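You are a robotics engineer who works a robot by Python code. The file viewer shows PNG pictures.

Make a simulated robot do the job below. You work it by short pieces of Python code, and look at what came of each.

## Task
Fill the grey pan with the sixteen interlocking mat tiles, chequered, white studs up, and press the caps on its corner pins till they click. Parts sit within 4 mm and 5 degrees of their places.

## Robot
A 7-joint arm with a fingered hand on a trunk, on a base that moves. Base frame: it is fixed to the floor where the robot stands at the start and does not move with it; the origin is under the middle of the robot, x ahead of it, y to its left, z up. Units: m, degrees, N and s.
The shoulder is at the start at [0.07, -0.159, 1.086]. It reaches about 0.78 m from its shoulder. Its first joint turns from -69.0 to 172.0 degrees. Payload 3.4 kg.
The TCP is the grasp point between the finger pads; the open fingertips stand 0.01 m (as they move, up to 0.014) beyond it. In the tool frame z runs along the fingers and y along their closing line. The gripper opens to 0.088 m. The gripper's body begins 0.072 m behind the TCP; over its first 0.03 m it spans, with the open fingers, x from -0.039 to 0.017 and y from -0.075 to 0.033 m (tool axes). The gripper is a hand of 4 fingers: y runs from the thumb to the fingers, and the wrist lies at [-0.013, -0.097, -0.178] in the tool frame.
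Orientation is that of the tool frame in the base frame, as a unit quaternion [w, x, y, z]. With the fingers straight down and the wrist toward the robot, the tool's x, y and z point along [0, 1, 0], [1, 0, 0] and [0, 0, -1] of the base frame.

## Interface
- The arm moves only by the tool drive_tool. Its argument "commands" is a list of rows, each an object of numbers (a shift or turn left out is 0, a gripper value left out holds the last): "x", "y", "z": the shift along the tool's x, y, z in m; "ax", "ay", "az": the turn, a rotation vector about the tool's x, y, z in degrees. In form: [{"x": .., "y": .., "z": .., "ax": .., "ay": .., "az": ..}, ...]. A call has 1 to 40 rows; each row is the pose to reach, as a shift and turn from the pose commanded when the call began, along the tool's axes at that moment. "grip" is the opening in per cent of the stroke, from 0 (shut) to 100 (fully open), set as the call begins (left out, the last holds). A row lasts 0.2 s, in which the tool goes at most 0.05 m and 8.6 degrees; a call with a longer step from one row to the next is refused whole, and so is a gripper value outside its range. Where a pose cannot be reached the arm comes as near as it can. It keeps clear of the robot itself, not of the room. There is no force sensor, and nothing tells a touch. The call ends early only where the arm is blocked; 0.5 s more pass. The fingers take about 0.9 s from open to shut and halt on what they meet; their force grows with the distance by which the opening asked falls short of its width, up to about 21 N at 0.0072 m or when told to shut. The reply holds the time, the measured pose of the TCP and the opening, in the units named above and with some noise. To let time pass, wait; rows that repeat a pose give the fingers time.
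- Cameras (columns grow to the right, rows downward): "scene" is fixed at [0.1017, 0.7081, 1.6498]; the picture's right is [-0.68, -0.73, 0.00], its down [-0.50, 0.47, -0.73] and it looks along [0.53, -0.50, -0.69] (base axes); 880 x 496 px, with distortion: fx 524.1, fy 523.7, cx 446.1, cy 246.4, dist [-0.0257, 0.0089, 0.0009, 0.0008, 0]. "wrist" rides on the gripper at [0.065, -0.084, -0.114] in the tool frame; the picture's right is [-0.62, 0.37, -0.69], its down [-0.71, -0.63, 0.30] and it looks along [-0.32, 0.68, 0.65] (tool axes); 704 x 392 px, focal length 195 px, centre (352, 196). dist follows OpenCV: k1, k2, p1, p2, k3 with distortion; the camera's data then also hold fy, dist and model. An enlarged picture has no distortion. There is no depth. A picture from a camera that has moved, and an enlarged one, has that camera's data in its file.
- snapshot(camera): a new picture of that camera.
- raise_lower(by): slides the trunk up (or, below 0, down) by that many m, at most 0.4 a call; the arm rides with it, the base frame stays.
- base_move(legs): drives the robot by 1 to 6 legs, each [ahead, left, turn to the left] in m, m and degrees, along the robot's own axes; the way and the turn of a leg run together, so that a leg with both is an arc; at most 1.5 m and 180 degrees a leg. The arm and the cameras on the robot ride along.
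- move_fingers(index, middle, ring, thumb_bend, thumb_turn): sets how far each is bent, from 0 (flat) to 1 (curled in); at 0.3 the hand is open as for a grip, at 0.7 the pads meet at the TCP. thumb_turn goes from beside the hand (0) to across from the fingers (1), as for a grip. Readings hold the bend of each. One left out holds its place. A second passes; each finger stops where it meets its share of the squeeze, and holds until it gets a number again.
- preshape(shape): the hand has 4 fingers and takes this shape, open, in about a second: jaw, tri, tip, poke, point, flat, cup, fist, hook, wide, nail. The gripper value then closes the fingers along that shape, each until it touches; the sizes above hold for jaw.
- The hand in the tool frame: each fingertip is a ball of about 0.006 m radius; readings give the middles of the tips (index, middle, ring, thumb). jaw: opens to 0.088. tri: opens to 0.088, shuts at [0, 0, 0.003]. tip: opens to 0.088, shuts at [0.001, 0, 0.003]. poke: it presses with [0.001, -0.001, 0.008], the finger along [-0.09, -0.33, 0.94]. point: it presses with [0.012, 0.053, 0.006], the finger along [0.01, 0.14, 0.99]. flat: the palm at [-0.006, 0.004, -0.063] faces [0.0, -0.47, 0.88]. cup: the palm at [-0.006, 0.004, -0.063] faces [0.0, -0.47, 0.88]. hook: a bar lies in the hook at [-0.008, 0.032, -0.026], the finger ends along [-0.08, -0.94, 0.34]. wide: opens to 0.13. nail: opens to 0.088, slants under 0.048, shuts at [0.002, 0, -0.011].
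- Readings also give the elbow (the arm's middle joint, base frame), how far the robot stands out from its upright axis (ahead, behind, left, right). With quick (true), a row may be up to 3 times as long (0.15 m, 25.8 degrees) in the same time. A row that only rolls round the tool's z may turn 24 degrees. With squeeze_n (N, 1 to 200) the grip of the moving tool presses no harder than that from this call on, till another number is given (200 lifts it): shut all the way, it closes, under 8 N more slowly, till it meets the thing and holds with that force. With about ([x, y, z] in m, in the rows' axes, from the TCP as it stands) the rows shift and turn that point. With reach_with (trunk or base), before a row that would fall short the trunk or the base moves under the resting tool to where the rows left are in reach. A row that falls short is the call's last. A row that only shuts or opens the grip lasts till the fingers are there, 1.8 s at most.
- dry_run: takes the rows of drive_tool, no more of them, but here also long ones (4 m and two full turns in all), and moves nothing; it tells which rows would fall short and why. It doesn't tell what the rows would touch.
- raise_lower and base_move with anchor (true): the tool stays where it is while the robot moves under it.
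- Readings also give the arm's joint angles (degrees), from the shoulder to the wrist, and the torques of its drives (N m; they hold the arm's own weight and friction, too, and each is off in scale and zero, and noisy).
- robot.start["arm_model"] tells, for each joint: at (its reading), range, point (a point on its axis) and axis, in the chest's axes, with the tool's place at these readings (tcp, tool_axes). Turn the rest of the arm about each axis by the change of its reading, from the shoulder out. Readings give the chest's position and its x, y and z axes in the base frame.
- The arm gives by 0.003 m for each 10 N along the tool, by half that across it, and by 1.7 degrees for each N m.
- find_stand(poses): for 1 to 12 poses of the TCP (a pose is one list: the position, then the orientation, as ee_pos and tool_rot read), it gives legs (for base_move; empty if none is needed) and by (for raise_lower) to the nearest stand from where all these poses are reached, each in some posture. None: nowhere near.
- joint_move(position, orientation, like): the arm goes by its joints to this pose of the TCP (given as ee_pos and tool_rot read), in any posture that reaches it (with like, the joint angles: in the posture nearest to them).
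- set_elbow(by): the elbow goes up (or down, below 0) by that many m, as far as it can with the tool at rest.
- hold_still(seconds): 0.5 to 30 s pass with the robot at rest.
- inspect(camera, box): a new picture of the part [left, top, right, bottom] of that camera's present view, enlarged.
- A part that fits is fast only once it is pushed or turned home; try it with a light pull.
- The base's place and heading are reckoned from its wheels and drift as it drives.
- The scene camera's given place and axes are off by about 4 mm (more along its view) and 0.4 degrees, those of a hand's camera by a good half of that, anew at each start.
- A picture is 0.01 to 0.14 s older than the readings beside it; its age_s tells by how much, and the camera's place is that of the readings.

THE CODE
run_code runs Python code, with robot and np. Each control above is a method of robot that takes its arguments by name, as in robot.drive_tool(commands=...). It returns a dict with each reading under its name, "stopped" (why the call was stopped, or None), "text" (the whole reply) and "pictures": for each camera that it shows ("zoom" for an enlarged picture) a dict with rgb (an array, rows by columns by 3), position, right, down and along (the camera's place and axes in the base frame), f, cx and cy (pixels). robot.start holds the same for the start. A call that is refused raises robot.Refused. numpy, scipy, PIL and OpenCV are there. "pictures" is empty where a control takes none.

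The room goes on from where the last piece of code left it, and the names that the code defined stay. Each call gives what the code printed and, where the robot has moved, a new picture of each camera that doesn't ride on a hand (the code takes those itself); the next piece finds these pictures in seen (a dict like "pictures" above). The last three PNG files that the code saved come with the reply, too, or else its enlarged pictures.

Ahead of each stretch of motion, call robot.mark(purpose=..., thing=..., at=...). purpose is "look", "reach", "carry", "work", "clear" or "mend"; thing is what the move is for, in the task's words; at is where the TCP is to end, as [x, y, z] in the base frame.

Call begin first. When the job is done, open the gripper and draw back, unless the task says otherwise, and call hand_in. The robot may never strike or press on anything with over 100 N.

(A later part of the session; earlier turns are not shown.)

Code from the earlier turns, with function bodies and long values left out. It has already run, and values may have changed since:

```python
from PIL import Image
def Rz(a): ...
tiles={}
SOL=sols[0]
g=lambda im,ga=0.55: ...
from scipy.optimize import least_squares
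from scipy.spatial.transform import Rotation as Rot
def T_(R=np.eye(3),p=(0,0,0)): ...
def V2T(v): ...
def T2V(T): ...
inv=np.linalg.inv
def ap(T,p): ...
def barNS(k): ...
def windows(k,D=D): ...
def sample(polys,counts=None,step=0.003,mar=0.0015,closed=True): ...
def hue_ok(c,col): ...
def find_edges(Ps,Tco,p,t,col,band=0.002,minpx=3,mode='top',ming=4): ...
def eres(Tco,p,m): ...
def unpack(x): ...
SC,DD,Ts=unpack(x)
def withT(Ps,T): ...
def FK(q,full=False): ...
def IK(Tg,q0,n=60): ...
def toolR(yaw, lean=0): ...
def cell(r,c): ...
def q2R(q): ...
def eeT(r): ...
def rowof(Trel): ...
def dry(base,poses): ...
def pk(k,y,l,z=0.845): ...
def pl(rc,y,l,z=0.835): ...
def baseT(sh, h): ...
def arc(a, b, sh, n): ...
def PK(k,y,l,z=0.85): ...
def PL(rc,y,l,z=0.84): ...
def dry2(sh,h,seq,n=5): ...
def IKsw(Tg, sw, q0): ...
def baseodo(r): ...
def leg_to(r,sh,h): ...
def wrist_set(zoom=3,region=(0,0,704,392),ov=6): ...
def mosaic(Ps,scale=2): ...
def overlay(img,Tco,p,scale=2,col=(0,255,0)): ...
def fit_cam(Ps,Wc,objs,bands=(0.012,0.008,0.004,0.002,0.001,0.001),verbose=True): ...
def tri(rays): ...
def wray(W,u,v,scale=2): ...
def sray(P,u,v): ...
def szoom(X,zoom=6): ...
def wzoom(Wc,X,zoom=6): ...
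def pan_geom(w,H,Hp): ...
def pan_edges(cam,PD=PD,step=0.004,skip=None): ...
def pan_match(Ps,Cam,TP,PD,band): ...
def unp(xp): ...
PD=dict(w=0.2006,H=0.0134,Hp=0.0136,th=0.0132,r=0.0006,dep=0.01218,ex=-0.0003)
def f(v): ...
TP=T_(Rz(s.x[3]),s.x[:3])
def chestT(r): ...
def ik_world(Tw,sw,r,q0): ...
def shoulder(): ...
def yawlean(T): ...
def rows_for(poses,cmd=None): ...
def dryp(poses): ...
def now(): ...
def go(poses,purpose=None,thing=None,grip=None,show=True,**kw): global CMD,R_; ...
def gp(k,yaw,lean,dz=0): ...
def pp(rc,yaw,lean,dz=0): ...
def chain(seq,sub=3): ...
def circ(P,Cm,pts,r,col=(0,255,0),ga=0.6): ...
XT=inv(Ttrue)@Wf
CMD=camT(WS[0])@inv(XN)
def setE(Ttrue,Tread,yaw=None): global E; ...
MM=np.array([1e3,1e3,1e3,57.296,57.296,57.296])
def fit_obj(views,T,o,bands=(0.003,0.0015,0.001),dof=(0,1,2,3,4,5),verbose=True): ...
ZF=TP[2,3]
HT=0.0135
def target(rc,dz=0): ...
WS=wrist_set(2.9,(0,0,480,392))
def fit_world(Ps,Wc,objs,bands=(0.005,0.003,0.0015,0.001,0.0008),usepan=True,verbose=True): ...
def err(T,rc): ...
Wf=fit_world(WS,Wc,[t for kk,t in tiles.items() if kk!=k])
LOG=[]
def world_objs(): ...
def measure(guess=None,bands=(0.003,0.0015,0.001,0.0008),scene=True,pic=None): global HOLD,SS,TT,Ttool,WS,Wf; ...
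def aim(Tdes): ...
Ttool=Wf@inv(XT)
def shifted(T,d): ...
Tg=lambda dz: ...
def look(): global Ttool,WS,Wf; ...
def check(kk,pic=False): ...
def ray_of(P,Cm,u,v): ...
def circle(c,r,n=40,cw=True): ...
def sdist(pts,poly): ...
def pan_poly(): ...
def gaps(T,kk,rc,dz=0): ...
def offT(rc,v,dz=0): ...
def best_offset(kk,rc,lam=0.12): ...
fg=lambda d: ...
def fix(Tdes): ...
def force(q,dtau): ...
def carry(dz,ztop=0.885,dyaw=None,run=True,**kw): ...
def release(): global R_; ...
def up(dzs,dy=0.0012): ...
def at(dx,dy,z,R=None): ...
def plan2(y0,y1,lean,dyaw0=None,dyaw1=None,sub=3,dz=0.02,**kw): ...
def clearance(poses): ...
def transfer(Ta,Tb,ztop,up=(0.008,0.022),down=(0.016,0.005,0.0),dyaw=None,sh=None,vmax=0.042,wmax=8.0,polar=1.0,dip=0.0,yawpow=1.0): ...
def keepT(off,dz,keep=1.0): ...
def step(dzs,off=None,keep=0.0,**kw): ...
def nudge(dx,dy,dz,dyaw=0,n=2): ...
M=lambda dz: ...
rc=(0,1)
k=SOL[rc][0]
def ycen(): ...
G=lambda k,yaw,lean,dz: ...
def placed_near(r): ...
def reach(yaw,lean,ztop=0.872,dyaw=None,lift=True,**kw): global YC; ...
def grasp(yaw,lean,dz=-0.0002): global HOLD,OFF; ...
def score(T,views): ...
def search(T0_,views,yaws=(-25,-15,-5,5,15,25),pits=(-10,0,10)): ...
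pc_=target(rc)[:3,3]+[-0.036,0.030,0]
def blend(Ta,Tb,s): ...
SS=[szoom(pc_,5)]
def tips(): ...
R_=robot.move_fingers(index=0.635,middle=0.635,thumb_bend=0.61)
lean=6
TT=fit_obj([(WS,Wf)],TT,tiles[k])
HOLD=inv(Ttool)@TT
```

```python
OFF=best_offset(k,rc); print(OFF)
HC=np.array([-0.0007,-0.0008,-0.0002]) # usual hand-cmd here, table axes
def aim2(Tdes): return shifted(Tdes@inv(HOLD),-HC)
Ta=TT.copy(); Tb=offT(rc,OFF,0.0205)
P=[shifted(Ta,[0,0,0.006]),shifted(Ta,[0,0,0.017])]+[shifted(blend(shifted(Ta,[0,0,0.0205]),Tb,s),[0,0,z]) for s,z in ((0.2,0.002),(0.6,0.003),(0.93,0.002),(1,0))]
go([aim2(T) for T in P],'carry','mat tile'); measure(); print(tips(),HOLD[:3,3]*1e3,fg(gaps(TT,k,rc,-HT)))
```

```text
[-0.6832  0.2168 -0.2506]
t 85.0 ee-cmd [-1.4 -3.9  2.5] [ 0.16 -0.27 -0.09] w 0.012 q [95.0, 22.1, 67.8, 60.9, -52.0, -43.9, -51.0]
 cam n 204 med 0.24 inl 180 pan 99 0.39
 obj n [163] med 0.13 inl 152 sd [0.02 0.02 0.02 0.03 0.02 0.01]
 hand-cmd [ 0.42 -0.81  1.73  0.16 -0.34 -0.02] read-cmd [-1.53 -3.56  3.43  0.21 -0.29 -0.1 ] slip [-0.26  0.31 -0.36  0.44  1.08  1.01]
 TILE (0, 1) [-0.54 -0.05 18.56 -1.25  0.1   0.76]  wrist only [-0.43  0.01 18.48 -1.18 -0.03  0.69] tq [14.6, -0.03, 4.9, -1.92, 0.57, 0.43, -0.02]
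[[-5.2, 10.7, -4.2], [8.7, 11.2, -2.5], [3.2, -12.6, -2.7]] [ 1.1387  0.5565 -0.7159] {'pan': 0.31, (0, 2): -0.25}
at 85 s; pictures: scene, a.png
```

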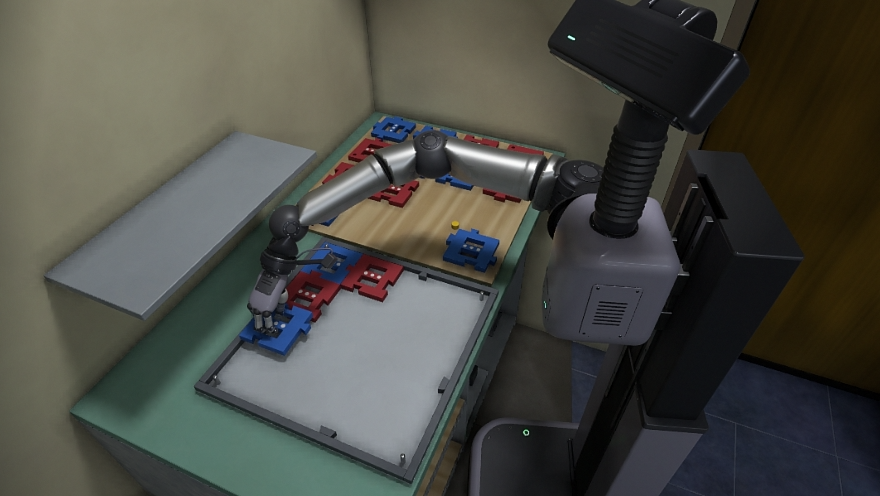

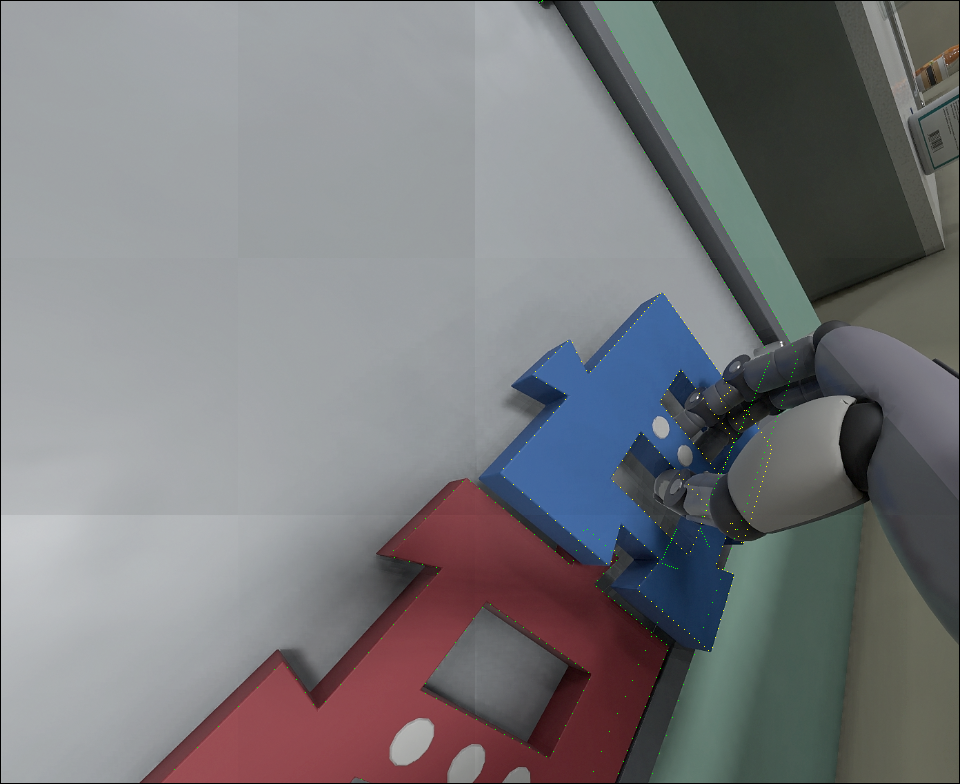

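```python
def refine(kk):
    t=tiles[kk]; S=[szoom(t['T'][:3,3],6)]; e=err(t['T'],t['rc']); T=T_(Rz(np.radians(e[5]))@target(t['rc'])[:3,:3],np.r_[t['T'][:2,3],ZF+HT])
    T=fit_obj([(S,SC),(WS,Wf)],T,t,bands=(0.001,0.0006),dof=(0,1,5),verbose=False); t['T']=T; print('nb',t['rc'],err(T,t['rc'])[[0,1,5]])
check((1,0)); refine((1,0))
OFF=best_offset(k,rc); print(OFF,fg(gaps(offT(rc,OFF),k,rc)))
step([0.0178,0.0172],keep=0.3)
```

```text
placed (0, 2) [-0.98 -0.26 -0.13] n 187 med 0.12
nb (0, 2) [-1.09 -0.22 -0.2 ]
[-0.6886  0.2217 -0.2582] {'pan': 0.45, (0, 2): 0.5}
t 85.9 ee-cmd [-1.  -3.4  3.1] [0.23 0.1  0.23] w 0.012 q [94.9, 22.7, 67.6, 61.7, -51.9, -42.4, -49.8]
 cam n 200 med 0.28 inl 176 pan 99 0.36
 obj n [163] med 0.14 inl 152 sd [0.02 0.02 0.02 0.03 0.02 0.01]
 hand-cmd [ 0.07 -0.48  1.77  0.11 -0.04  0.3 ] read-cmd [-0.42 -3.11  3.29  0.19  0.04  0.2 ] slip [-0.02 -0.03  0.01  0.02  0.01 -0.02]
 TILE (0, 1) [-0.3   0.63 17.22 -0.29  0.36 -0.59]  wrist only [-0.21  0.77 17.07 -0.21  0.19 -0.6 ] tq [15.1, -0.57, 5.01, -1.9, 0.58, 0.45, -0.02]
 gaps {'pan': 0.39, (0, 2): 0.32} aim [-0.69  0.22 -0.26]
at 86 s; pictures: scene, a.png
```

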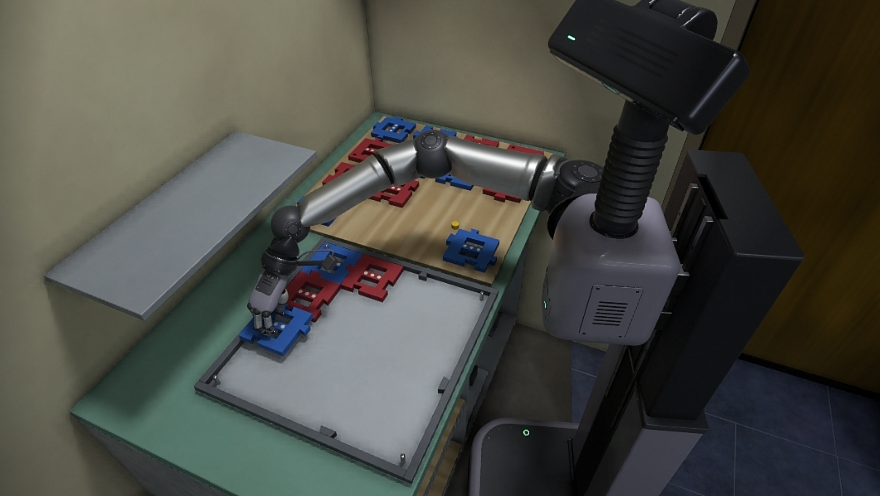

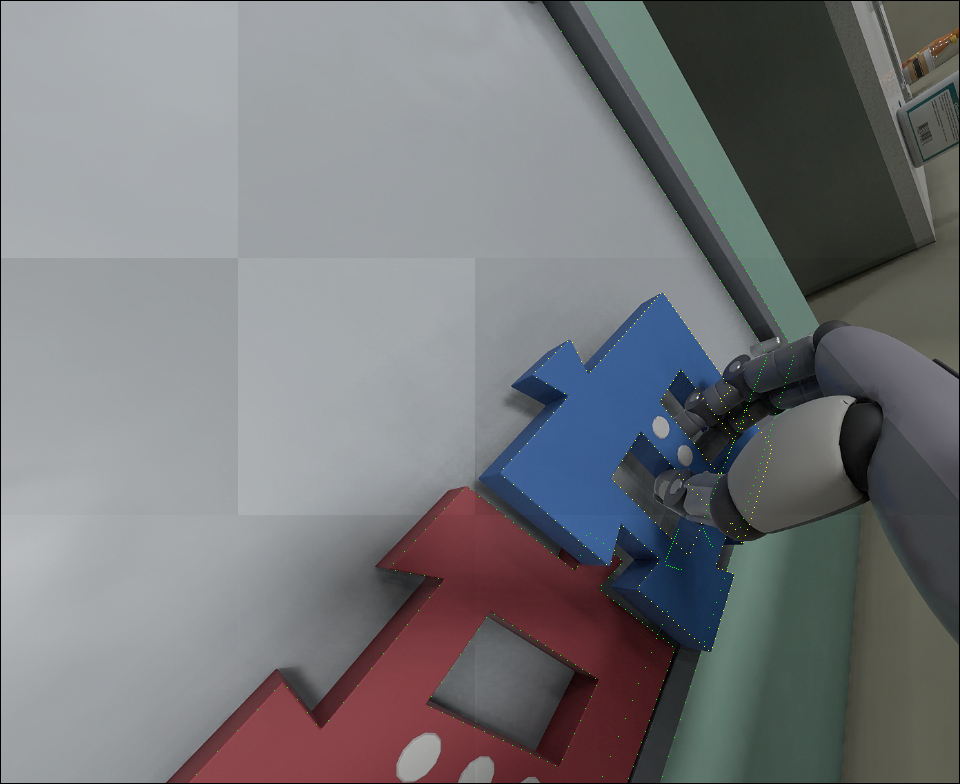

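```python
def cur_off():
    e=err(TT,rc); b=(ap(TT,[0,0,-HT*0.8])-target(rc)[:3,3])*1e3; return np.array([b[0],b[1],e[5]])
def insert(gain=0.55,zs=(0.0155,0.0130,0.0105),off=None):
    off=OFF if off is None else np.array(off); c=cur_off(); step(list(zs),off=c+gain*(off-c),keep=1.0)
insert()
```

```text
t 86.8 ee-cmd [-1.5 -3.5  0.1] [0.22 0.21 0.42] w 0.012 q [94.4, 22.5, 67.5, 61.4, -51.9, -42.0, -50.2]
 cam n 193 med 0.28 inl 173 pan 94 0.33
 obj n [168] med 0.12 inl 157 sd [0.02 0.02 0.02 0.03 0.02 0.01]
 hand-cmd [-0.66 -0.36 -0.49  0.18 -0.03  0.51] read-cmd [-2.09 -2.89  1.31  0.29  0.22  0.45] slip [ 0.01  0.04  0.02  0.09  0.09 -0.04]
 TILE (0, 1) [-0.04  0.54 12.85 -0.42  0.47 -0.66]  wrist only [ 0.09  0.64 12.72 -0.33  0.31 -0.72] tq [14.59, -0.62, 4.75, -1.64, 0.49, 0.61, -0.02]
 gaps {'pan': 0.43, (0, 2): 0.17} aim [-0.55  0.38 -0.41]
at 87 s; pictures: scene, a.png
```

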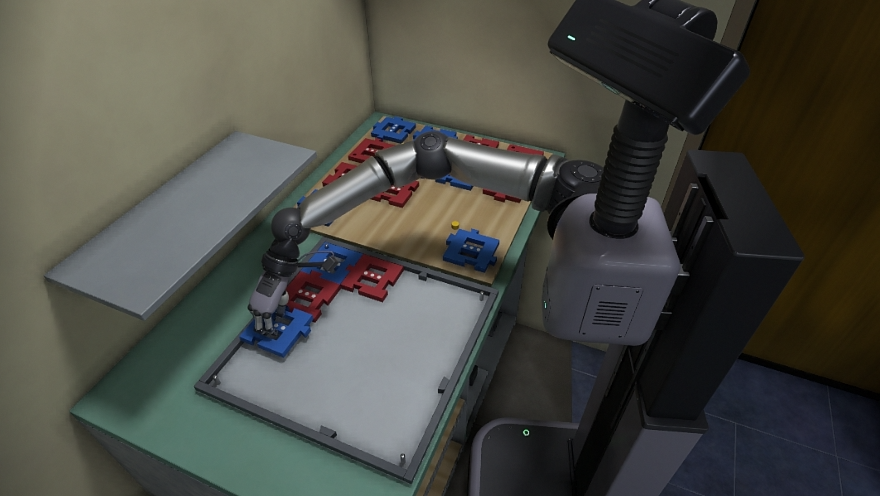

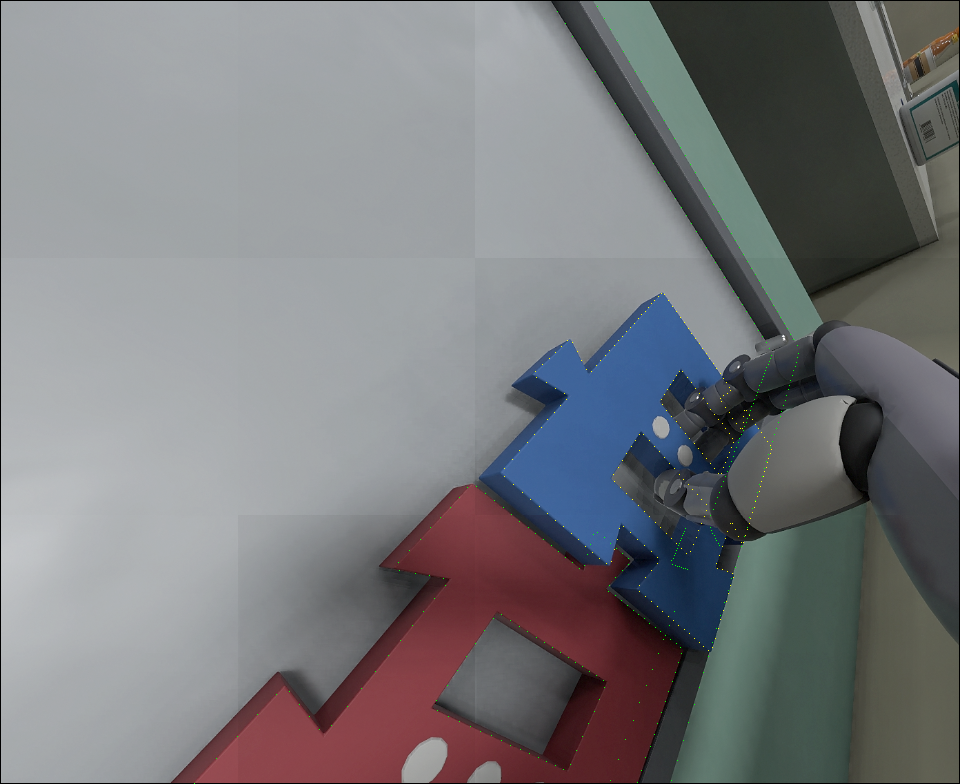

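```python
step([0.0115,0.009,0.0065,0.0045],off=np.array([-0.4,0.15,-0.25]),keep=0.5); check((1,0))
```

```text
t 88.1 ee-cmd [-1.2 -3.8  2.9] [ 0.12 -0.22  0.35] w 0.0125 q [93.2, 22.8, 67.4, 61.8, -52.0, -40.6, -51.5]
 cam n 207 med 0.27 inl 180 pan 100 0.35
 obj n [166] med 0.14 inl 154 sd [0.02 0.02 0.02 0.03 0.02 0.01]
 hand-cmd [ 0.04 -1.04  2.15  0.08 -0.37  0.42] read-cmd [-1.98 -3.96  4.11  0.06 -0.22  0.31] slip [ 0.41 -0.04  0.07 -0.9   1.08  0.53]
 TILE (0, 1) [-0.73 -0.01  1.85 -1.21 -1.01  0.37]  wrist only [-0.66  0.05  1.78 -1.17 -1.13  0.34] tq [13.93, -0.43, 4.23, -1.16, 0.37, 0.38, 0.06]
 gaps {'pan': 0.54, (0, 2): -0.02} aim [-0.4   0.15 -0.25]
placed (0, 2) [-1.06 -0.24 -0.18] n 194 med 0.19
at 88 s; pictures: scene, a.png
```

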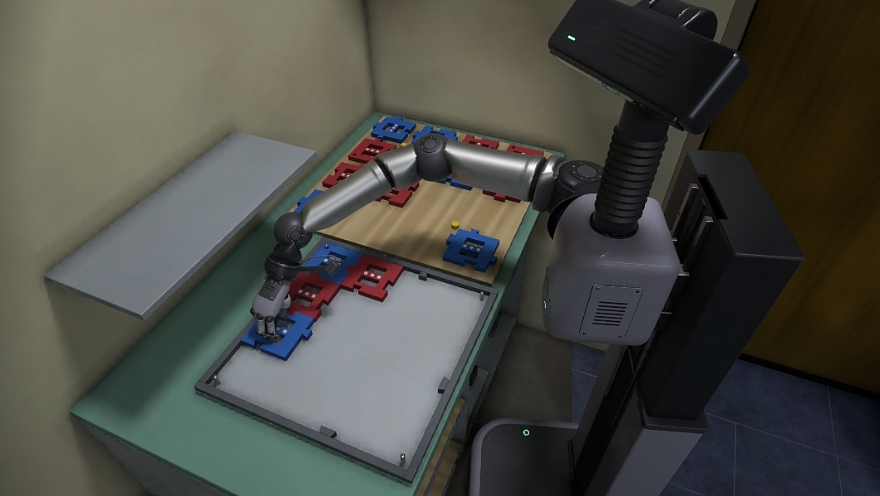

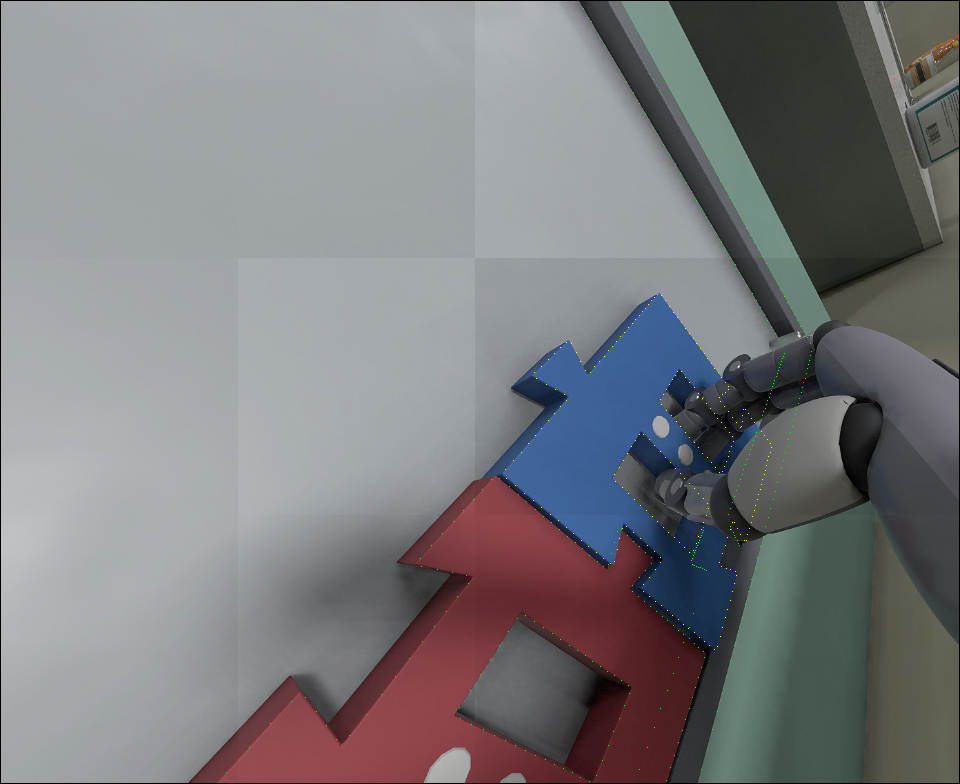

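```python
T=now(); go([shifted(T,[0.0006,0.0001,-0.002]),shifted(T,[0.0011,0.0001,-0.004])],'work','mat tile'); measure(); print(tips()); check((1,0))
```

```text
t 88.8 ee-cmd [-0.2 -2.9  1.2] [ 0.1  -0.11  0.35] w 0.0124 q [92.8, 22.7, 67.5, 61.3, -51.8, -40.6, -51.9]
 cam n 225 med 0.26 inl 191 pan 101 0.38
 obj n [165] med 0.18 inl 149 sd [0.02 0.02 0.03 0.03 0.03 0.02]
 hand-cmd [ 0.69 -1.19  0.32  0.02 -0.31  0.43] read-cmd [-0.83 -3.8   2.12  0.07 -0.12  0.33] slip [-0.16  0.01  0.33  0.89 -1.19  0.04]
 TILE (0, 1) [-0.49 -0.24 -0.08  0.04 -0.06  0.41]  wrist only [-0.37 -0.07 -0.26  0.16 -0.27  0.38] tq [12.9, -0.31, 3.74, -1.69, 0.21, 0.41, -0.09]
[[-6.0, 10.4, -3.9], [10.0, 10.7, -3.3], [3.1, -12.8, -3.1]]
placed (0, 2) [-1.07 -0.27 -0.14] n 190 med 0.19
at 89 s; pictures: scene, a.png
```

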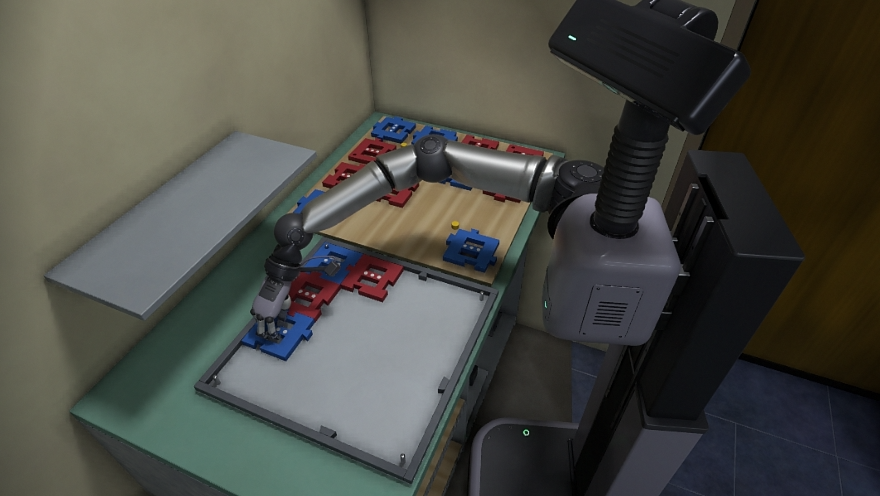

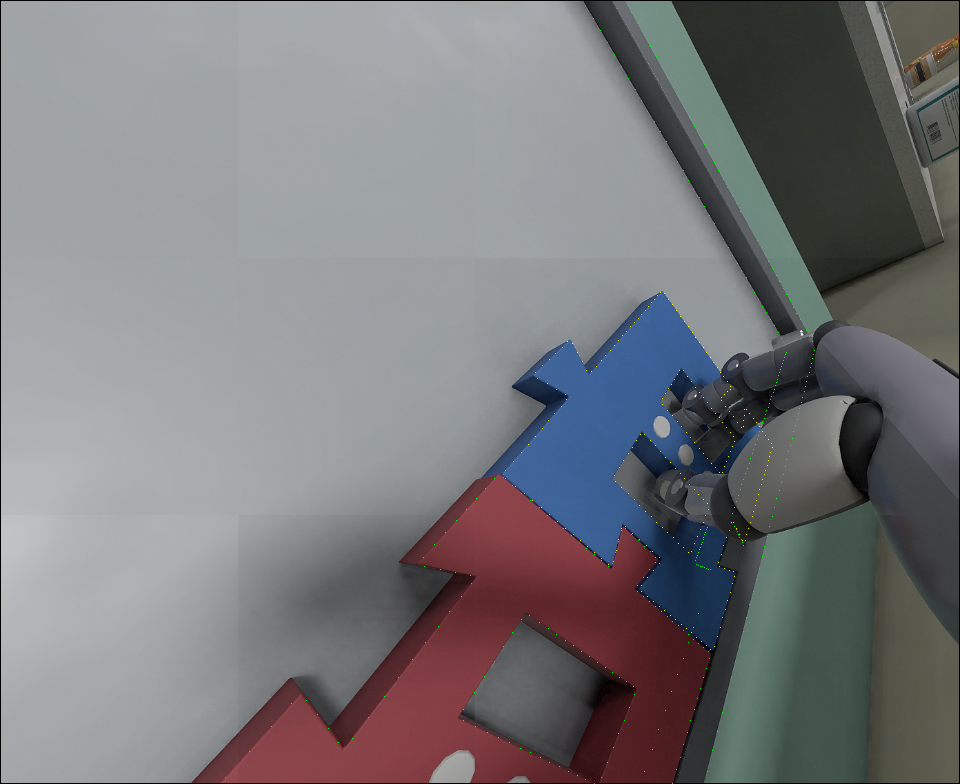

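```python
def release():
    global R_
    b=R_['bend']; robot.mark(purpose='clear',thing='mat tile',at=[float(v) for v in CMD[:3,3]])
    R_=robot.move_fingers(index=b[0]-0.022,middle=b[1]-0.017,thumb_bend=b[3]-0.035); print('released',R_['bend'],np.array(R_['fingertips'])[[0,1,3],:2].tolist())
    tiles[k]['T']=TT.copy(); tiles[k]['rc']=rc; tiles[k]['held']=False
release()
for r2 in [(0,0),(1,1)]:
    o=best_offset(SOL[r2][0],r2); print(r2,o.round(2),fg(gaps(offT(r2,o),SOL[r2][0],r2)))
prev=k; prc=rc; rc=(0,0); k=SOL[rc][0]; lean=11
YC=ycen(); plan2(0,90,lean,dip=0.04,dz=0.027); print(R_['elbow'])
```

```text
released [0.62, 0.64, 1.0, 0.61, 1.0] [[0.0082, 0.0139], [-0.0072, 0.013], [-0.0042, -0.0163]]
(0, 0) [-0.53  0.06 -0.2 ] {'pan': 0.62, (0, 1): 0.47, 'pin': 0.59}
(1, 1) [-0.26 -0.65  0.38] {(0, 2): 0.53, (0, 1): 0.44}
(0, 90, 11) 27 30 clear -0.009 -0.006 every row is in reach
[0.728, 0.1653, 1.0824]
at 90 s; pictures: scene
```

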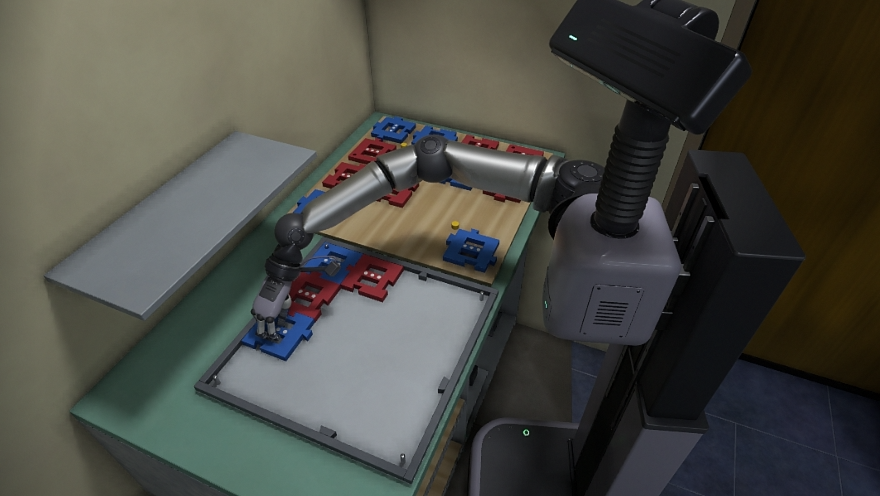

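```python
def tipsK(T): # fingertips in the frame of the hand's heading, from the tile's top centre
    return ((ap(Ttool,np.array(R_['fingertips'])[[0,1,3]])-T[:3,3])@toolR(yawlean(Ttool)[0])*1e3).round(1).tolist()
def grasp(yaw,lean,dz=-0.0022,sq=12):
    global HOLD,OFF,TT
    h=(inv(tiles[k]['T'])@Ttool)[2,3]; tq0=np.array(R_['joint torques'])
    go([fix(G(k,yaw,lean,z)) for z in (h*0.6,h*0.2,dz)],'reach','mat tile',show=False); F=force(R_['joint angles'],np.array(R_['joint torques'])-tq0)[0]
    look(); T=fit_obj([(WS,Wf)],tiles[k]['T'],tiles[k],dof=(0,1,5),verbose=False); tiles[k]['T']=T
    h=(inv(T)@Ttool)[2,3]; print('touch',F,'h',round(h*1e3,1),'tips',tipsK(T))
    assert h<0.0035,'too high'
    go([shifted(now(),[0,0,-np.clip(h+0.0012,0,0.002)])],grip=0,squeeze_n=sq)
    tiles[k]['held']=True; look(); TT=fit_obj([(WS,Wf)],T,tiles[k],verbose=False); HOLD=inv(Ttool)@TT
    print('held',(HOLD[:3,3]*1e3).round(1),'tips',tipsK(TT),'moved',(T2V(inv(T)@TT)*MM).round(1))
    OFF=best_offset(k,rc); print('aim',OFF.round(2),fg(gaps(offT(rc,OFF),k,rc)))
    Image.fromarray(g(wzoom(Wf,TT[:3,3],4)['rgb'],0.5)).save('a.png')
    assert 0.003<R_['grip_width']<0.017
reach(0,lean,polar=0.3); print(R_['elbow']); placed_near(prc); look(); grasp(0,lean)
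```

```text
26 every row is in reach 0.021 yc -7.499999999999955e-05
t 96.7 ee-cmd [-3.8 -1.4 -0.7] [-0.3  -0.03  0.13] w 0.0179 q [120.8, 144.0, 84.9, 95.5, -102.2, -68.3, -37.6]
[0.4638, -0.2077, 0.9778]
placed (0, 2) [-0.92 -0.31 -0.17] n 242 med 0.1
placed (0, 1) [-0.61 -0.3   0.37] n 253 med 0.2
 cam n 1628 med 0.2 inl 1525 pan 185 0.42
 hand-cmd [-0.61 -1.86 -1.54 -0.33 -0.28  0.11] table [-1.86 -0.3   1.63] read-cmd [-4.66  0.66  0.76 -0.28 -0.23  0.08]
 cam n 1521 med 0.19 inl 1428 pan 157 0.43
 hand-cmd [ 1.3  -1.93 -3.4  -0.21 -0.3   0.13] table [-1.91  1.91  3.11] read-cmd [-3.46 -1.11 -2.14 -0.28 -0.36  0.16]
touch [-1.  -1.4 -3.6] h -0.7 tips [[6.8, 14.9, 5.0], [-6.8, 12.4, 2.1], [-1.2, -17.8, 2.0]]
t 98.8 ee-cmd [-3.1 -1.4 -1.4] [-0.21 -0.29  0.23] w 0.014 q [121.4, 144.3, 81.8, 94.8, -102.9, -65.9, -37.9]
 cam n 1357 med 0.18 inl 1312 pan 175 0.2
 hand-cmd [ 0.63 -1.59 -2.94 -0.26 -0.29  0.17] table [-1.57  1.16  2.78] read-cmd [-3.69 -0.09 -1.36 -0.22 -0.26  0.29]
held [-2.3 -0.  -0.7] tips [[7.9, 11.5, 5.5], [-6.0, 11.8, 2.6], [0.9, -13.3, 2.4]] moved [ 0.2 -0.2 -0.4 -0.1 -0.1  0. ]
aim [-0.56  0.02 -0.26] {'pan': 0.61, (0, 1): 0.48, 'pin': 0.58}
at 99 s; pictures: scene, a.png
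```

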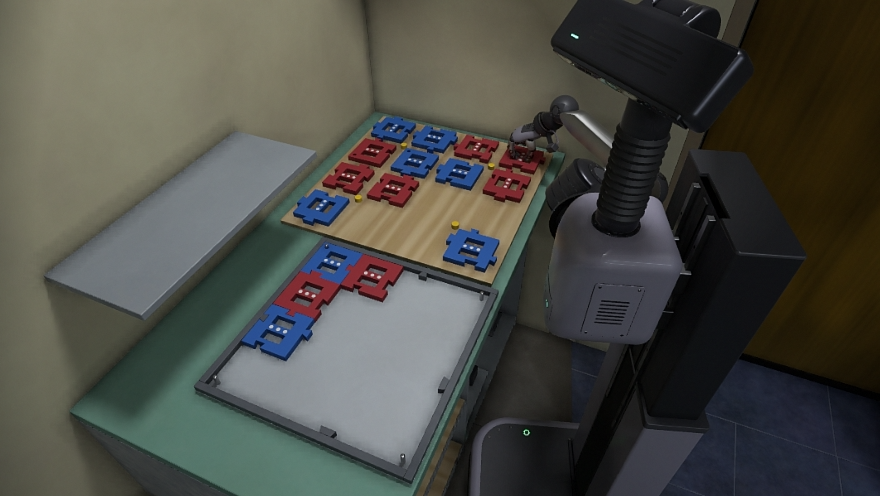

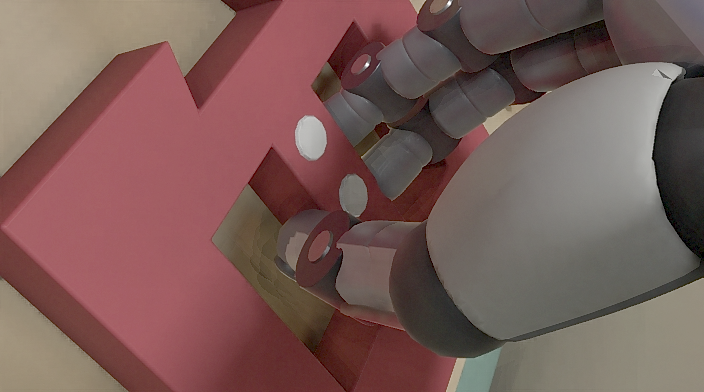

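```python
def carry(dz,ztop=0.885,dyaw=None,run=True,hc=(0,0,0),**kw):
    P=transfer(now(),shifted(offT(rc,OFF,dz)@inv(HOLD),-np.array(hc)*1e-3),ztop,up=(0.008,0.024),down=(0.008,0.0025,0),dyaw=dyaw,**kw); d=dryp(P); print(len(P),d[:200],round(clearance(P),3))
    if run:
        assert d.startswith('every'); assert go(P,'carry','mat tile')
        measure(); print('tips',tipsK(TT),'hold',(HOLD[:3,3]*1e3).round(1),fg(gaps(TT,k,rc,-HT)),'elbow',R_['elbow'])
    return P
P=carry(0.029,0.885,polar=0.3,hc=(-0.5,-0.8,-1.0))
```

```text
28 every row is in reach 0.033
t 104.8 ee-cmd [-2.8 -2.2  1.4] [ 0.34 -0.1   0.44] w 0.0124 q [89.7, 1.7, 75.0, 38.8, -60.8, -46.3, -47.6]
 cam n 150 med 0.47 inl 81 pan 65 0.19
 obj n [151] med 0.12 inl 137 sd [0.03 0.03 0.03 0.03 0.03 0.02]
 hand-cmd [-2.44  0.95  2.09 -0.23  0.48 -0.26] read-cmd [-4.2  -2.9   3.3   0.33 -0.25  0.47] slip [ 0.78 -0.85 -0.41  3.25  2.73  3.09]
 TILE (0, 0) [ 3.59  2.54 27.98 -2.54  3.73  3.14]  wrist only [ 3.66  2.64 27.9  -2.46  3.69  3.22] tq [15.42, 0.08, 3.27, -1.13, 0.36, 0.65, 0.02]
tips [[10.1, 10.4, 4.6], [-5.1, 11.3, 1.4], [1.4, -13.2, 2.0]] hold [-3.   0.7 -0.1] {'pan': -4.49, (0, 1): -7.05, 'pin': -2.79} elbow [0.6691, 0.2503, 1.0781]
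at 105 s; pictures: scene, a.png
```

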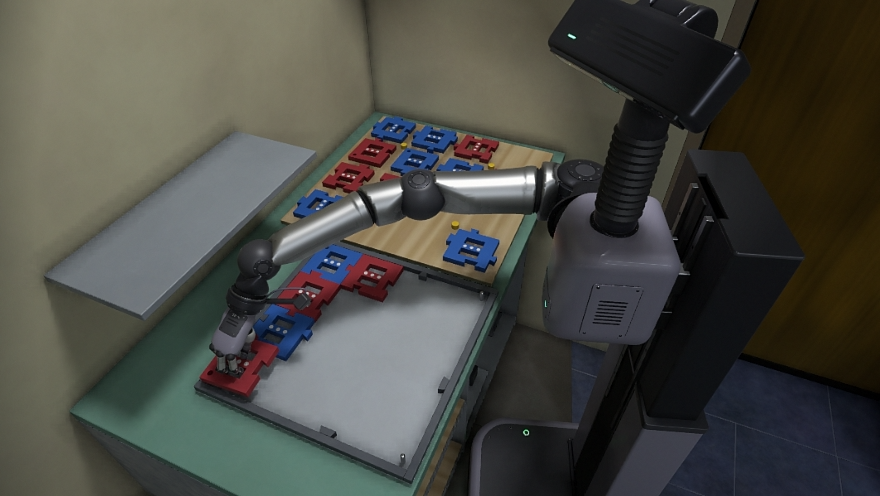

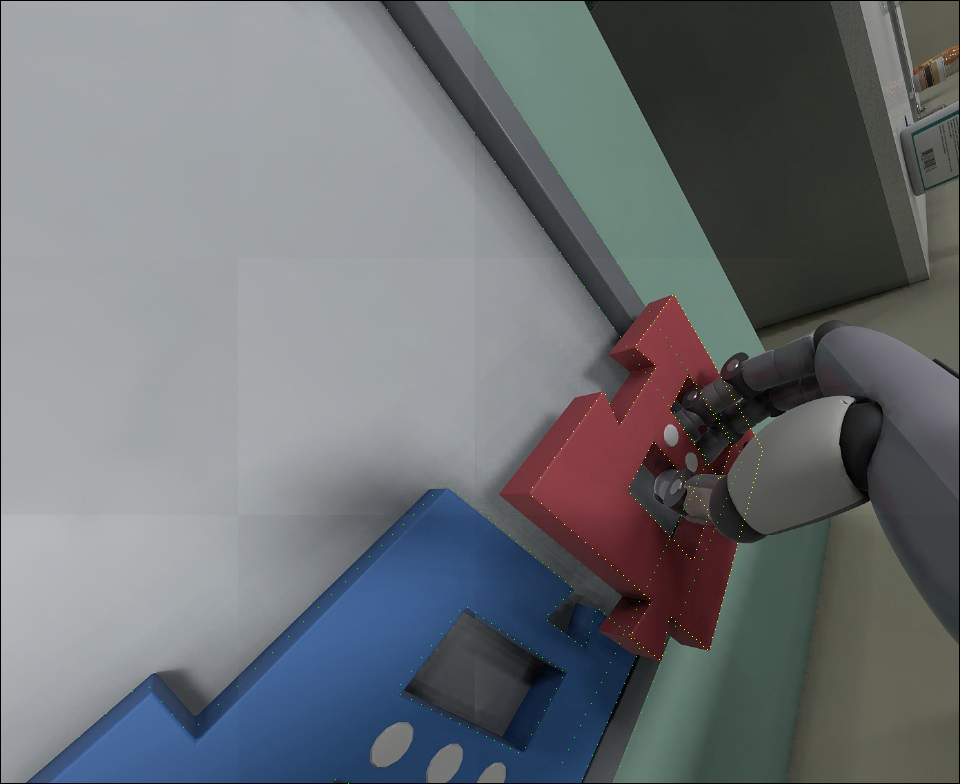

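```python
def fit_world(Ps,Wc,objs,bands=(0.005,0.003,0.0015,0.001,0.0008),usepan=True,verbose=True,multi=True):
    Rprior=Wc[:3,:3].copy()
    near=[o for o in objs if np.linalg.norm(o['T'][:2,3]-Wc[:2,3])<0.45]
    def run(Wc,bands):
        for band in bands:
            Ms=[(o['T'],o['p'],find_edges(Ps,inv(Wc)@o['T'],o['p'],o['t'],o['col'],band)) for o in near]
            if usepan: Ms.append((TP,pan_edges(ap(inv(TP),Wc[:3,3]),PD)[0],pan_match(Ps,Wc,TP,PD,band)))
            Ms=[m for m in Ms if len(m[2][0])]; fs=max(0.3,band*300)
            def f(v):
                W=Wc@V2T(v); Ci=inv(W); pr=np.degrees(Rot.from_matrix(W[:3,:3]@Rprior.T).as_rotvec())*(1.0 if band<0.0012 else 2*fs)
                return np.concatenate([eres(Ci@T,p,m) for T,p,m in Ms]+[np.tile(pr,1 if band<0.0012 else 8)])
            s=least_squares(f,np.zeros(6),loss='cauchy',f_scale=fs,x_scale=[1e-3]*3+[3e-3]*3); Wc=Wc@V2T(s.x)
        r=s.fun[:-3]; return Wc,(np.abs(r)<0.8).sum(),len(r),np.median(np.abs(r))
    W1=T_(Rprior,(now()@XT)[:3,3]); best=run(W1,bands[1:])
    if multi and (best[1]<0.85*best[2] or best[1]<250):
        for st in [Wc]+[shifted(W1,np.array(d)*0.003) for d in ([1,0,0],[-1,0,0],[0,1,0],[0,-1,0],[0,0,1],[0,0,-1])]:
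            c=run(st,bands[1:])
            if c[1]>best[1]: best=c
    if verbose: print(' cam n',best[2],'inl',best[1],'med',round(best[3],2))
    return best[0]
measure(); print('tips',tipsK(TT),'hold',(HOLD[:3,3]*1e3).round(1),fg(gaps(TT,k,rc,-HT)))
print('hole bottom z',(ap(TT,tiles[k]['hole']-[0,0,HT])[2]-ZF)*1e3)
Image.fromarray(g(szoom(TT[:3,3],6)['rgb'],0.6)).save('b.png')
```

```text
cam n 173 inl 152 med 0.27
 obj n [150] med 0.12 inl 133 sd [0.03 0.03 0.03 0.03 0.02 0.02]
 hand-cmd [-1.38  1.11  1.3   0.25 -0.32  0.41] read-cmd [-4.2  -2.9   3.3   0.33 -0.25  0.47] slip [-0.11  0.05  0.07  0.08 -0.02  0.03]
 TILE (0, 0) [ 2.36  2.57 28.67 -2.87  3.03  2.4 ]  wrist only [ 2.45  2.72 28.54 -2.82  2.93  2.44] tq [15.42, 0.08, 3.27, -1.13, 0.36, 0.65, 0.02]
tips [[10.0, 10.4, 4.9], [-5.2, 11.4, 1.5], [1.3, -13.1, 2.0]] hold [-3.   0.6 -0.2] {'pan': -2.93, (0, 1): -5.19, 'pin': -2.26}
hole bottom z 24.99987427267092
at 105 s; pictures: a.png, b.png
```

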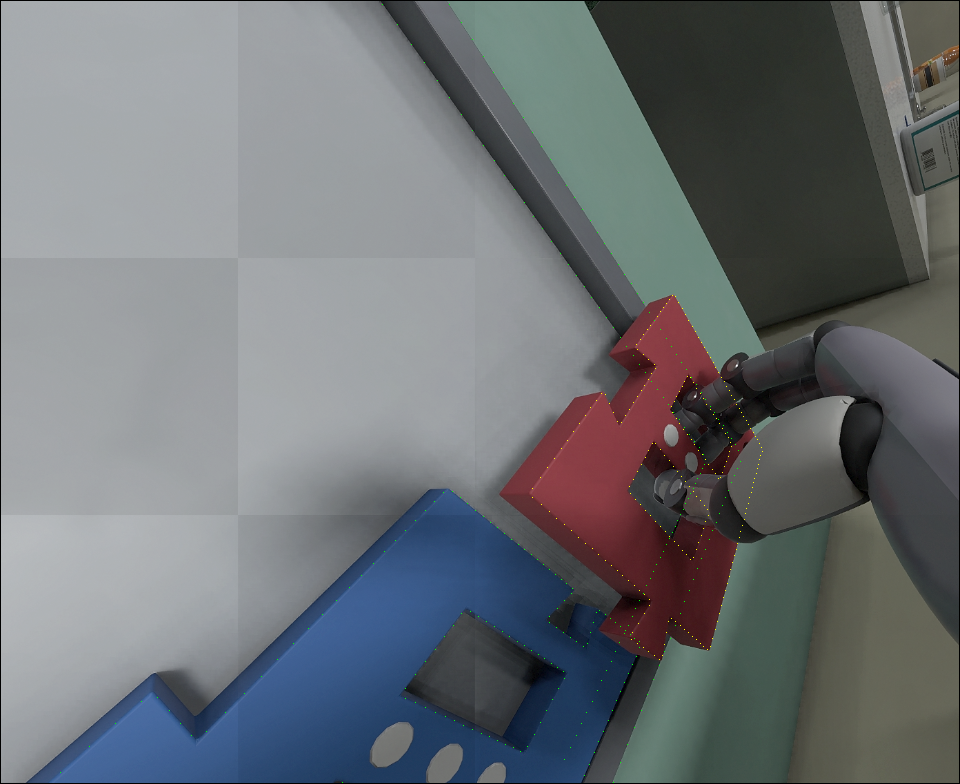

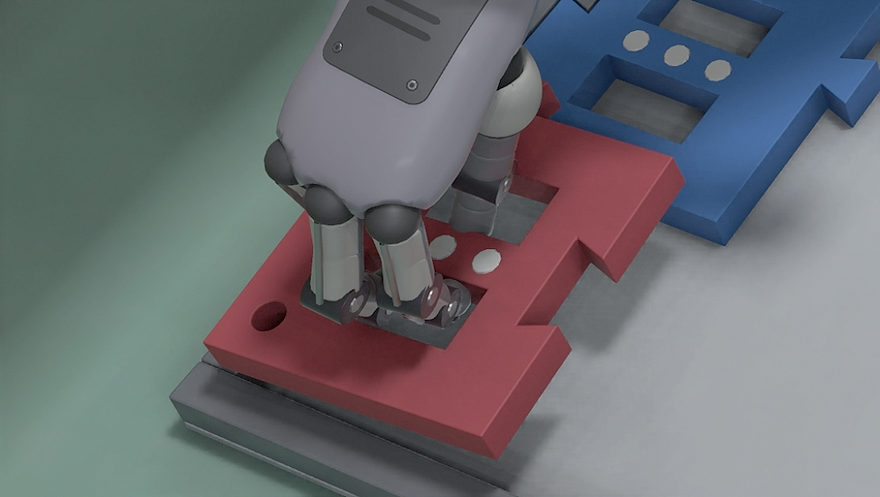

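```python
Tb=offT(rc,OFF,0.0275)
go([aim(blend(TT,Tb,0.55)),aim(Tb),aim(offT(rc,OFF,0.0262))],'carry','mat tile'); measure(); print('tips',tipsK(TT),fg(gaps(TT,k,rc,-HT)))
```

```text
t 106.7 ee-cmd [-1.7 -1.6  2.8] [-0.01  0.03 -0.1 ] w 0.0139 q [92.1, 7.9, 70.9, 52.2, -64.9, -36.4, -38.5]
 cam n 162 inl 143 med 0.28
 obj n [154] med 0.15 inl 135 sd [0.04 0.03 0.03 0.03 0.02 0.02]
 hand-cmd [ 0.37 -0.33  1.31  0.06 -0.04 -0.11] read-cmd [-1.95 -3.13  2.74  0.02 -0.02 -0.12] slip [ 0.16  0.3   0.26 -0.36  1.02 -3.64]
 TILE (0, 0) [-2.53 -1.18 26.11 -0.95 -0.08 -3.37]  wrist only [-2.39 -0.93 25.93 -0.88 -0.2  -3.29] tq [15.34, 0.19, 4.04, -1.33, 0.26, 0.73, 0.05]
tips [[8.2, 10.2, 5.4], [-5.4, 10.2, 1.1], [2.0, -12.3, 2.9]] {'pan': -0.57, (0, 1): -4.39, 'pin': -2.61}
at 107 s; pictures: scene, a.png
```

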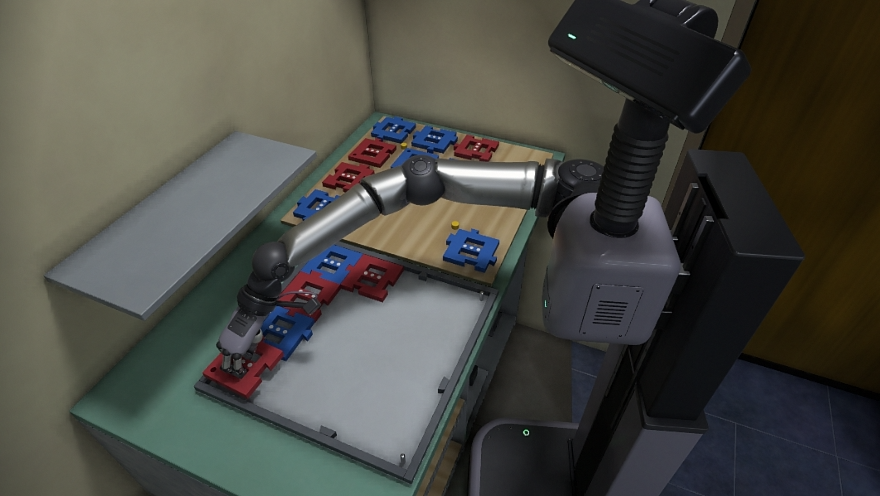

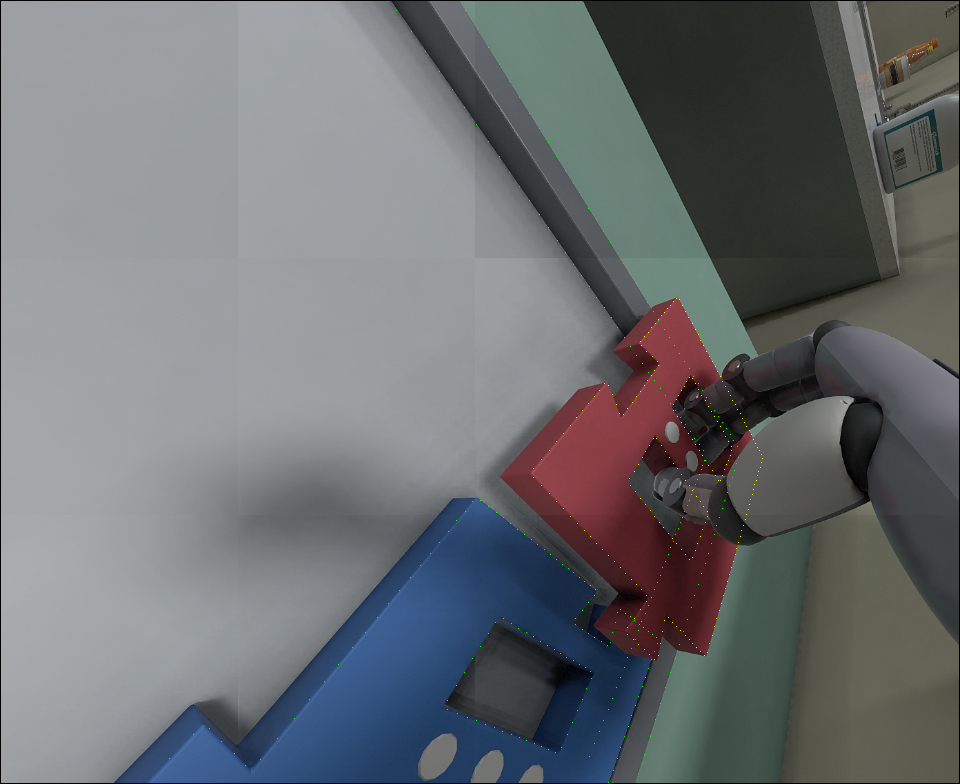

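```python
def hcs(n): # mean offset of the true hand from the commanded one over the last n measurements
    return V2T(np.mean([T2V(inv(l['E']@l['cmd'])@l['W']@inv(XT)) for l in LOG[-n:]],0))
def aimm(Tdes,n=2): return Tdes@inv(HOLD)@inv(hcs(n))
Tb=keepT(OFF,0.0262,0.4)
go([aimm(blend(TT,Tb,0.6)),aimm(Tb),aimm(keepT(OFF,0.0255,0.4))],'carry','mat tile'); measure(); print('tips',tipsK(TT),fg(gaps(TT,k,rc,-HT)))
```

```text
t 107.6 ee-cmd [-2.2 -2.3  2.3] [ 0.16 -0.08  0.13] w 0.0131 q [90.0, 7.5, 74.1, 48.9, -62.3, -38.9, -46.2]
 cam n 169 inl 145 med 0.29
 obj n [152] med 0.13 inl 137 sd [0.05 0.03 0.04 0.03 0.03 0.02]
 hand-cmd [-0.72 -0.34  1.57  0.1  -0.11  0.14] read-cmd [-2.11 -3.79  2.1   0.16 -0.05  0.06] slip [ 0.03  0.09 -0.13 -0.43  0.25  0.61]
 TILE (0, 0) [-0.38 -0.59 25.12 -0.58 -0.39  0.37]  wrist only [-0.27 -0.45 25.01 -0.52 -0.51  0.39] tq [15.08, -0.73, 4.37, -1.47, 0.4, 0.6, -0.02]
tips [[8.1, 10.2, 5.1], [-4.8, 10.8, 1.3], [1.9, -12.3, 2.9]] {'pan': 0.82, (0, 1): -0.14, 'pin': 0.28}
at 108 s; pictures: scene, a.png
```

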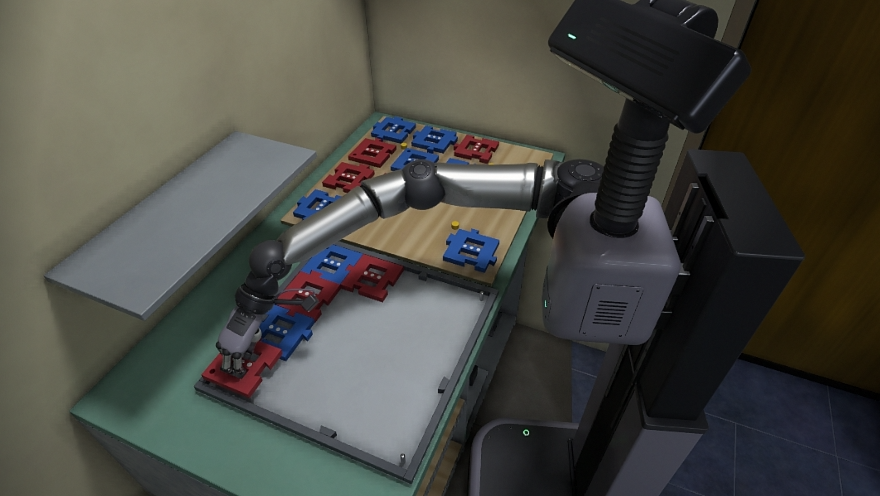

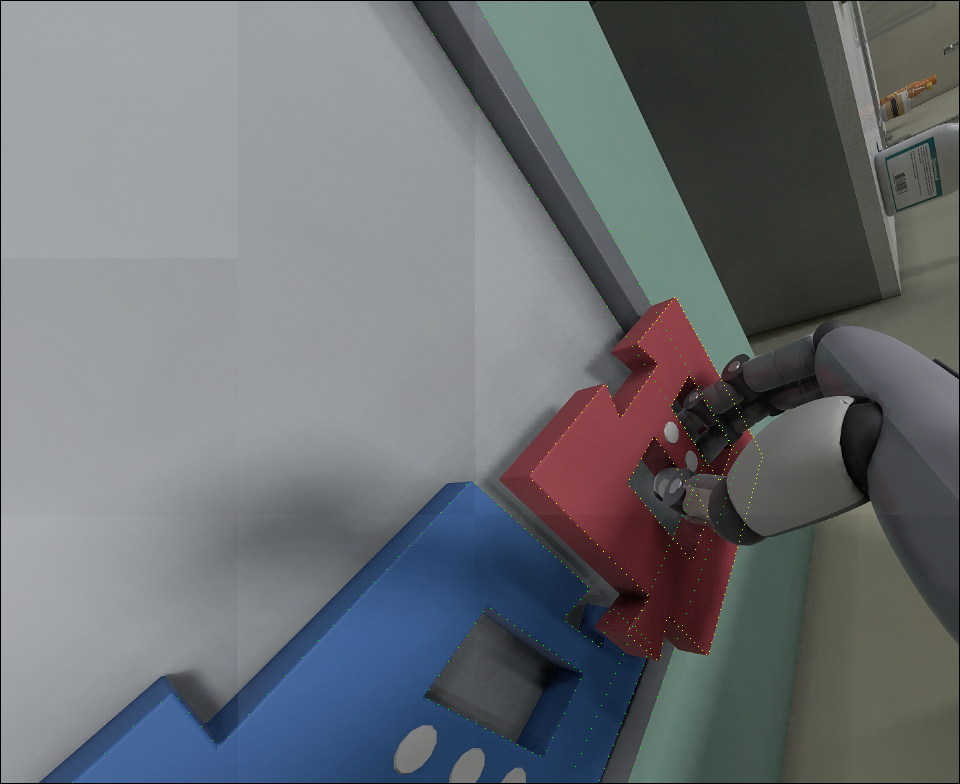

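```python
def step(dzs,off=None,keep=0.0,n=2,**kw):
    off=OFF if off is None else off
    go([aimm(keepT(off,z,keep),n) for z in dzs],'carry','mat tile',**kw); measure(); print(' gaps',fg(gaps(TT,k,rc,-HT)),'aim',np.round(off,2),'tips',tipsK(TT))
step([0.023,0.019,0.017],keep=0.7)
```

```text
t 108.4 ee-cmd [-1.2 -3.4  1. ] [ 0.26 -0.16  0.25] w 0.0131 q [89.6, 7.5, 73.3, 49.1, -62.6, -37.6, -45.2]
 cam n 147 inl 127 med 0.27
 obj n [145] med 0.15 inl 131 sd [0.04 0.03 0.03 0.03 0.03 0.02]
 hand-cmd [-0.9  -1.03  0.43  0.19 -0.16  0.19] read-cmd [-1.72 -4.64  1.78  0.15 -0.22  0.13] slip [-0.03 -0.03  0.02 -0.12 -0.03  0.04]
 TILE (0, 0) [-0.11 -0.72 18.13 -0.44 -0.47 -0.42]  wrist only [-0.   -0.49 17.97 -0.41 -0.54 -0.36] tq [14.98, 0.06, 3.95, -1.0, 0.31, 0.71, 0.06]
 gaps {'pan': 0.49, (0, 1): -0.49, 'pin': -0.12} aim [-0.56  0.02 -0.26] tips [[8.2, 10.3, 5.1], [-4.8, 10.8, 1.3], [1.9, -12.2, 3.0]]
at 108 s; pictures: scene, a.png
```

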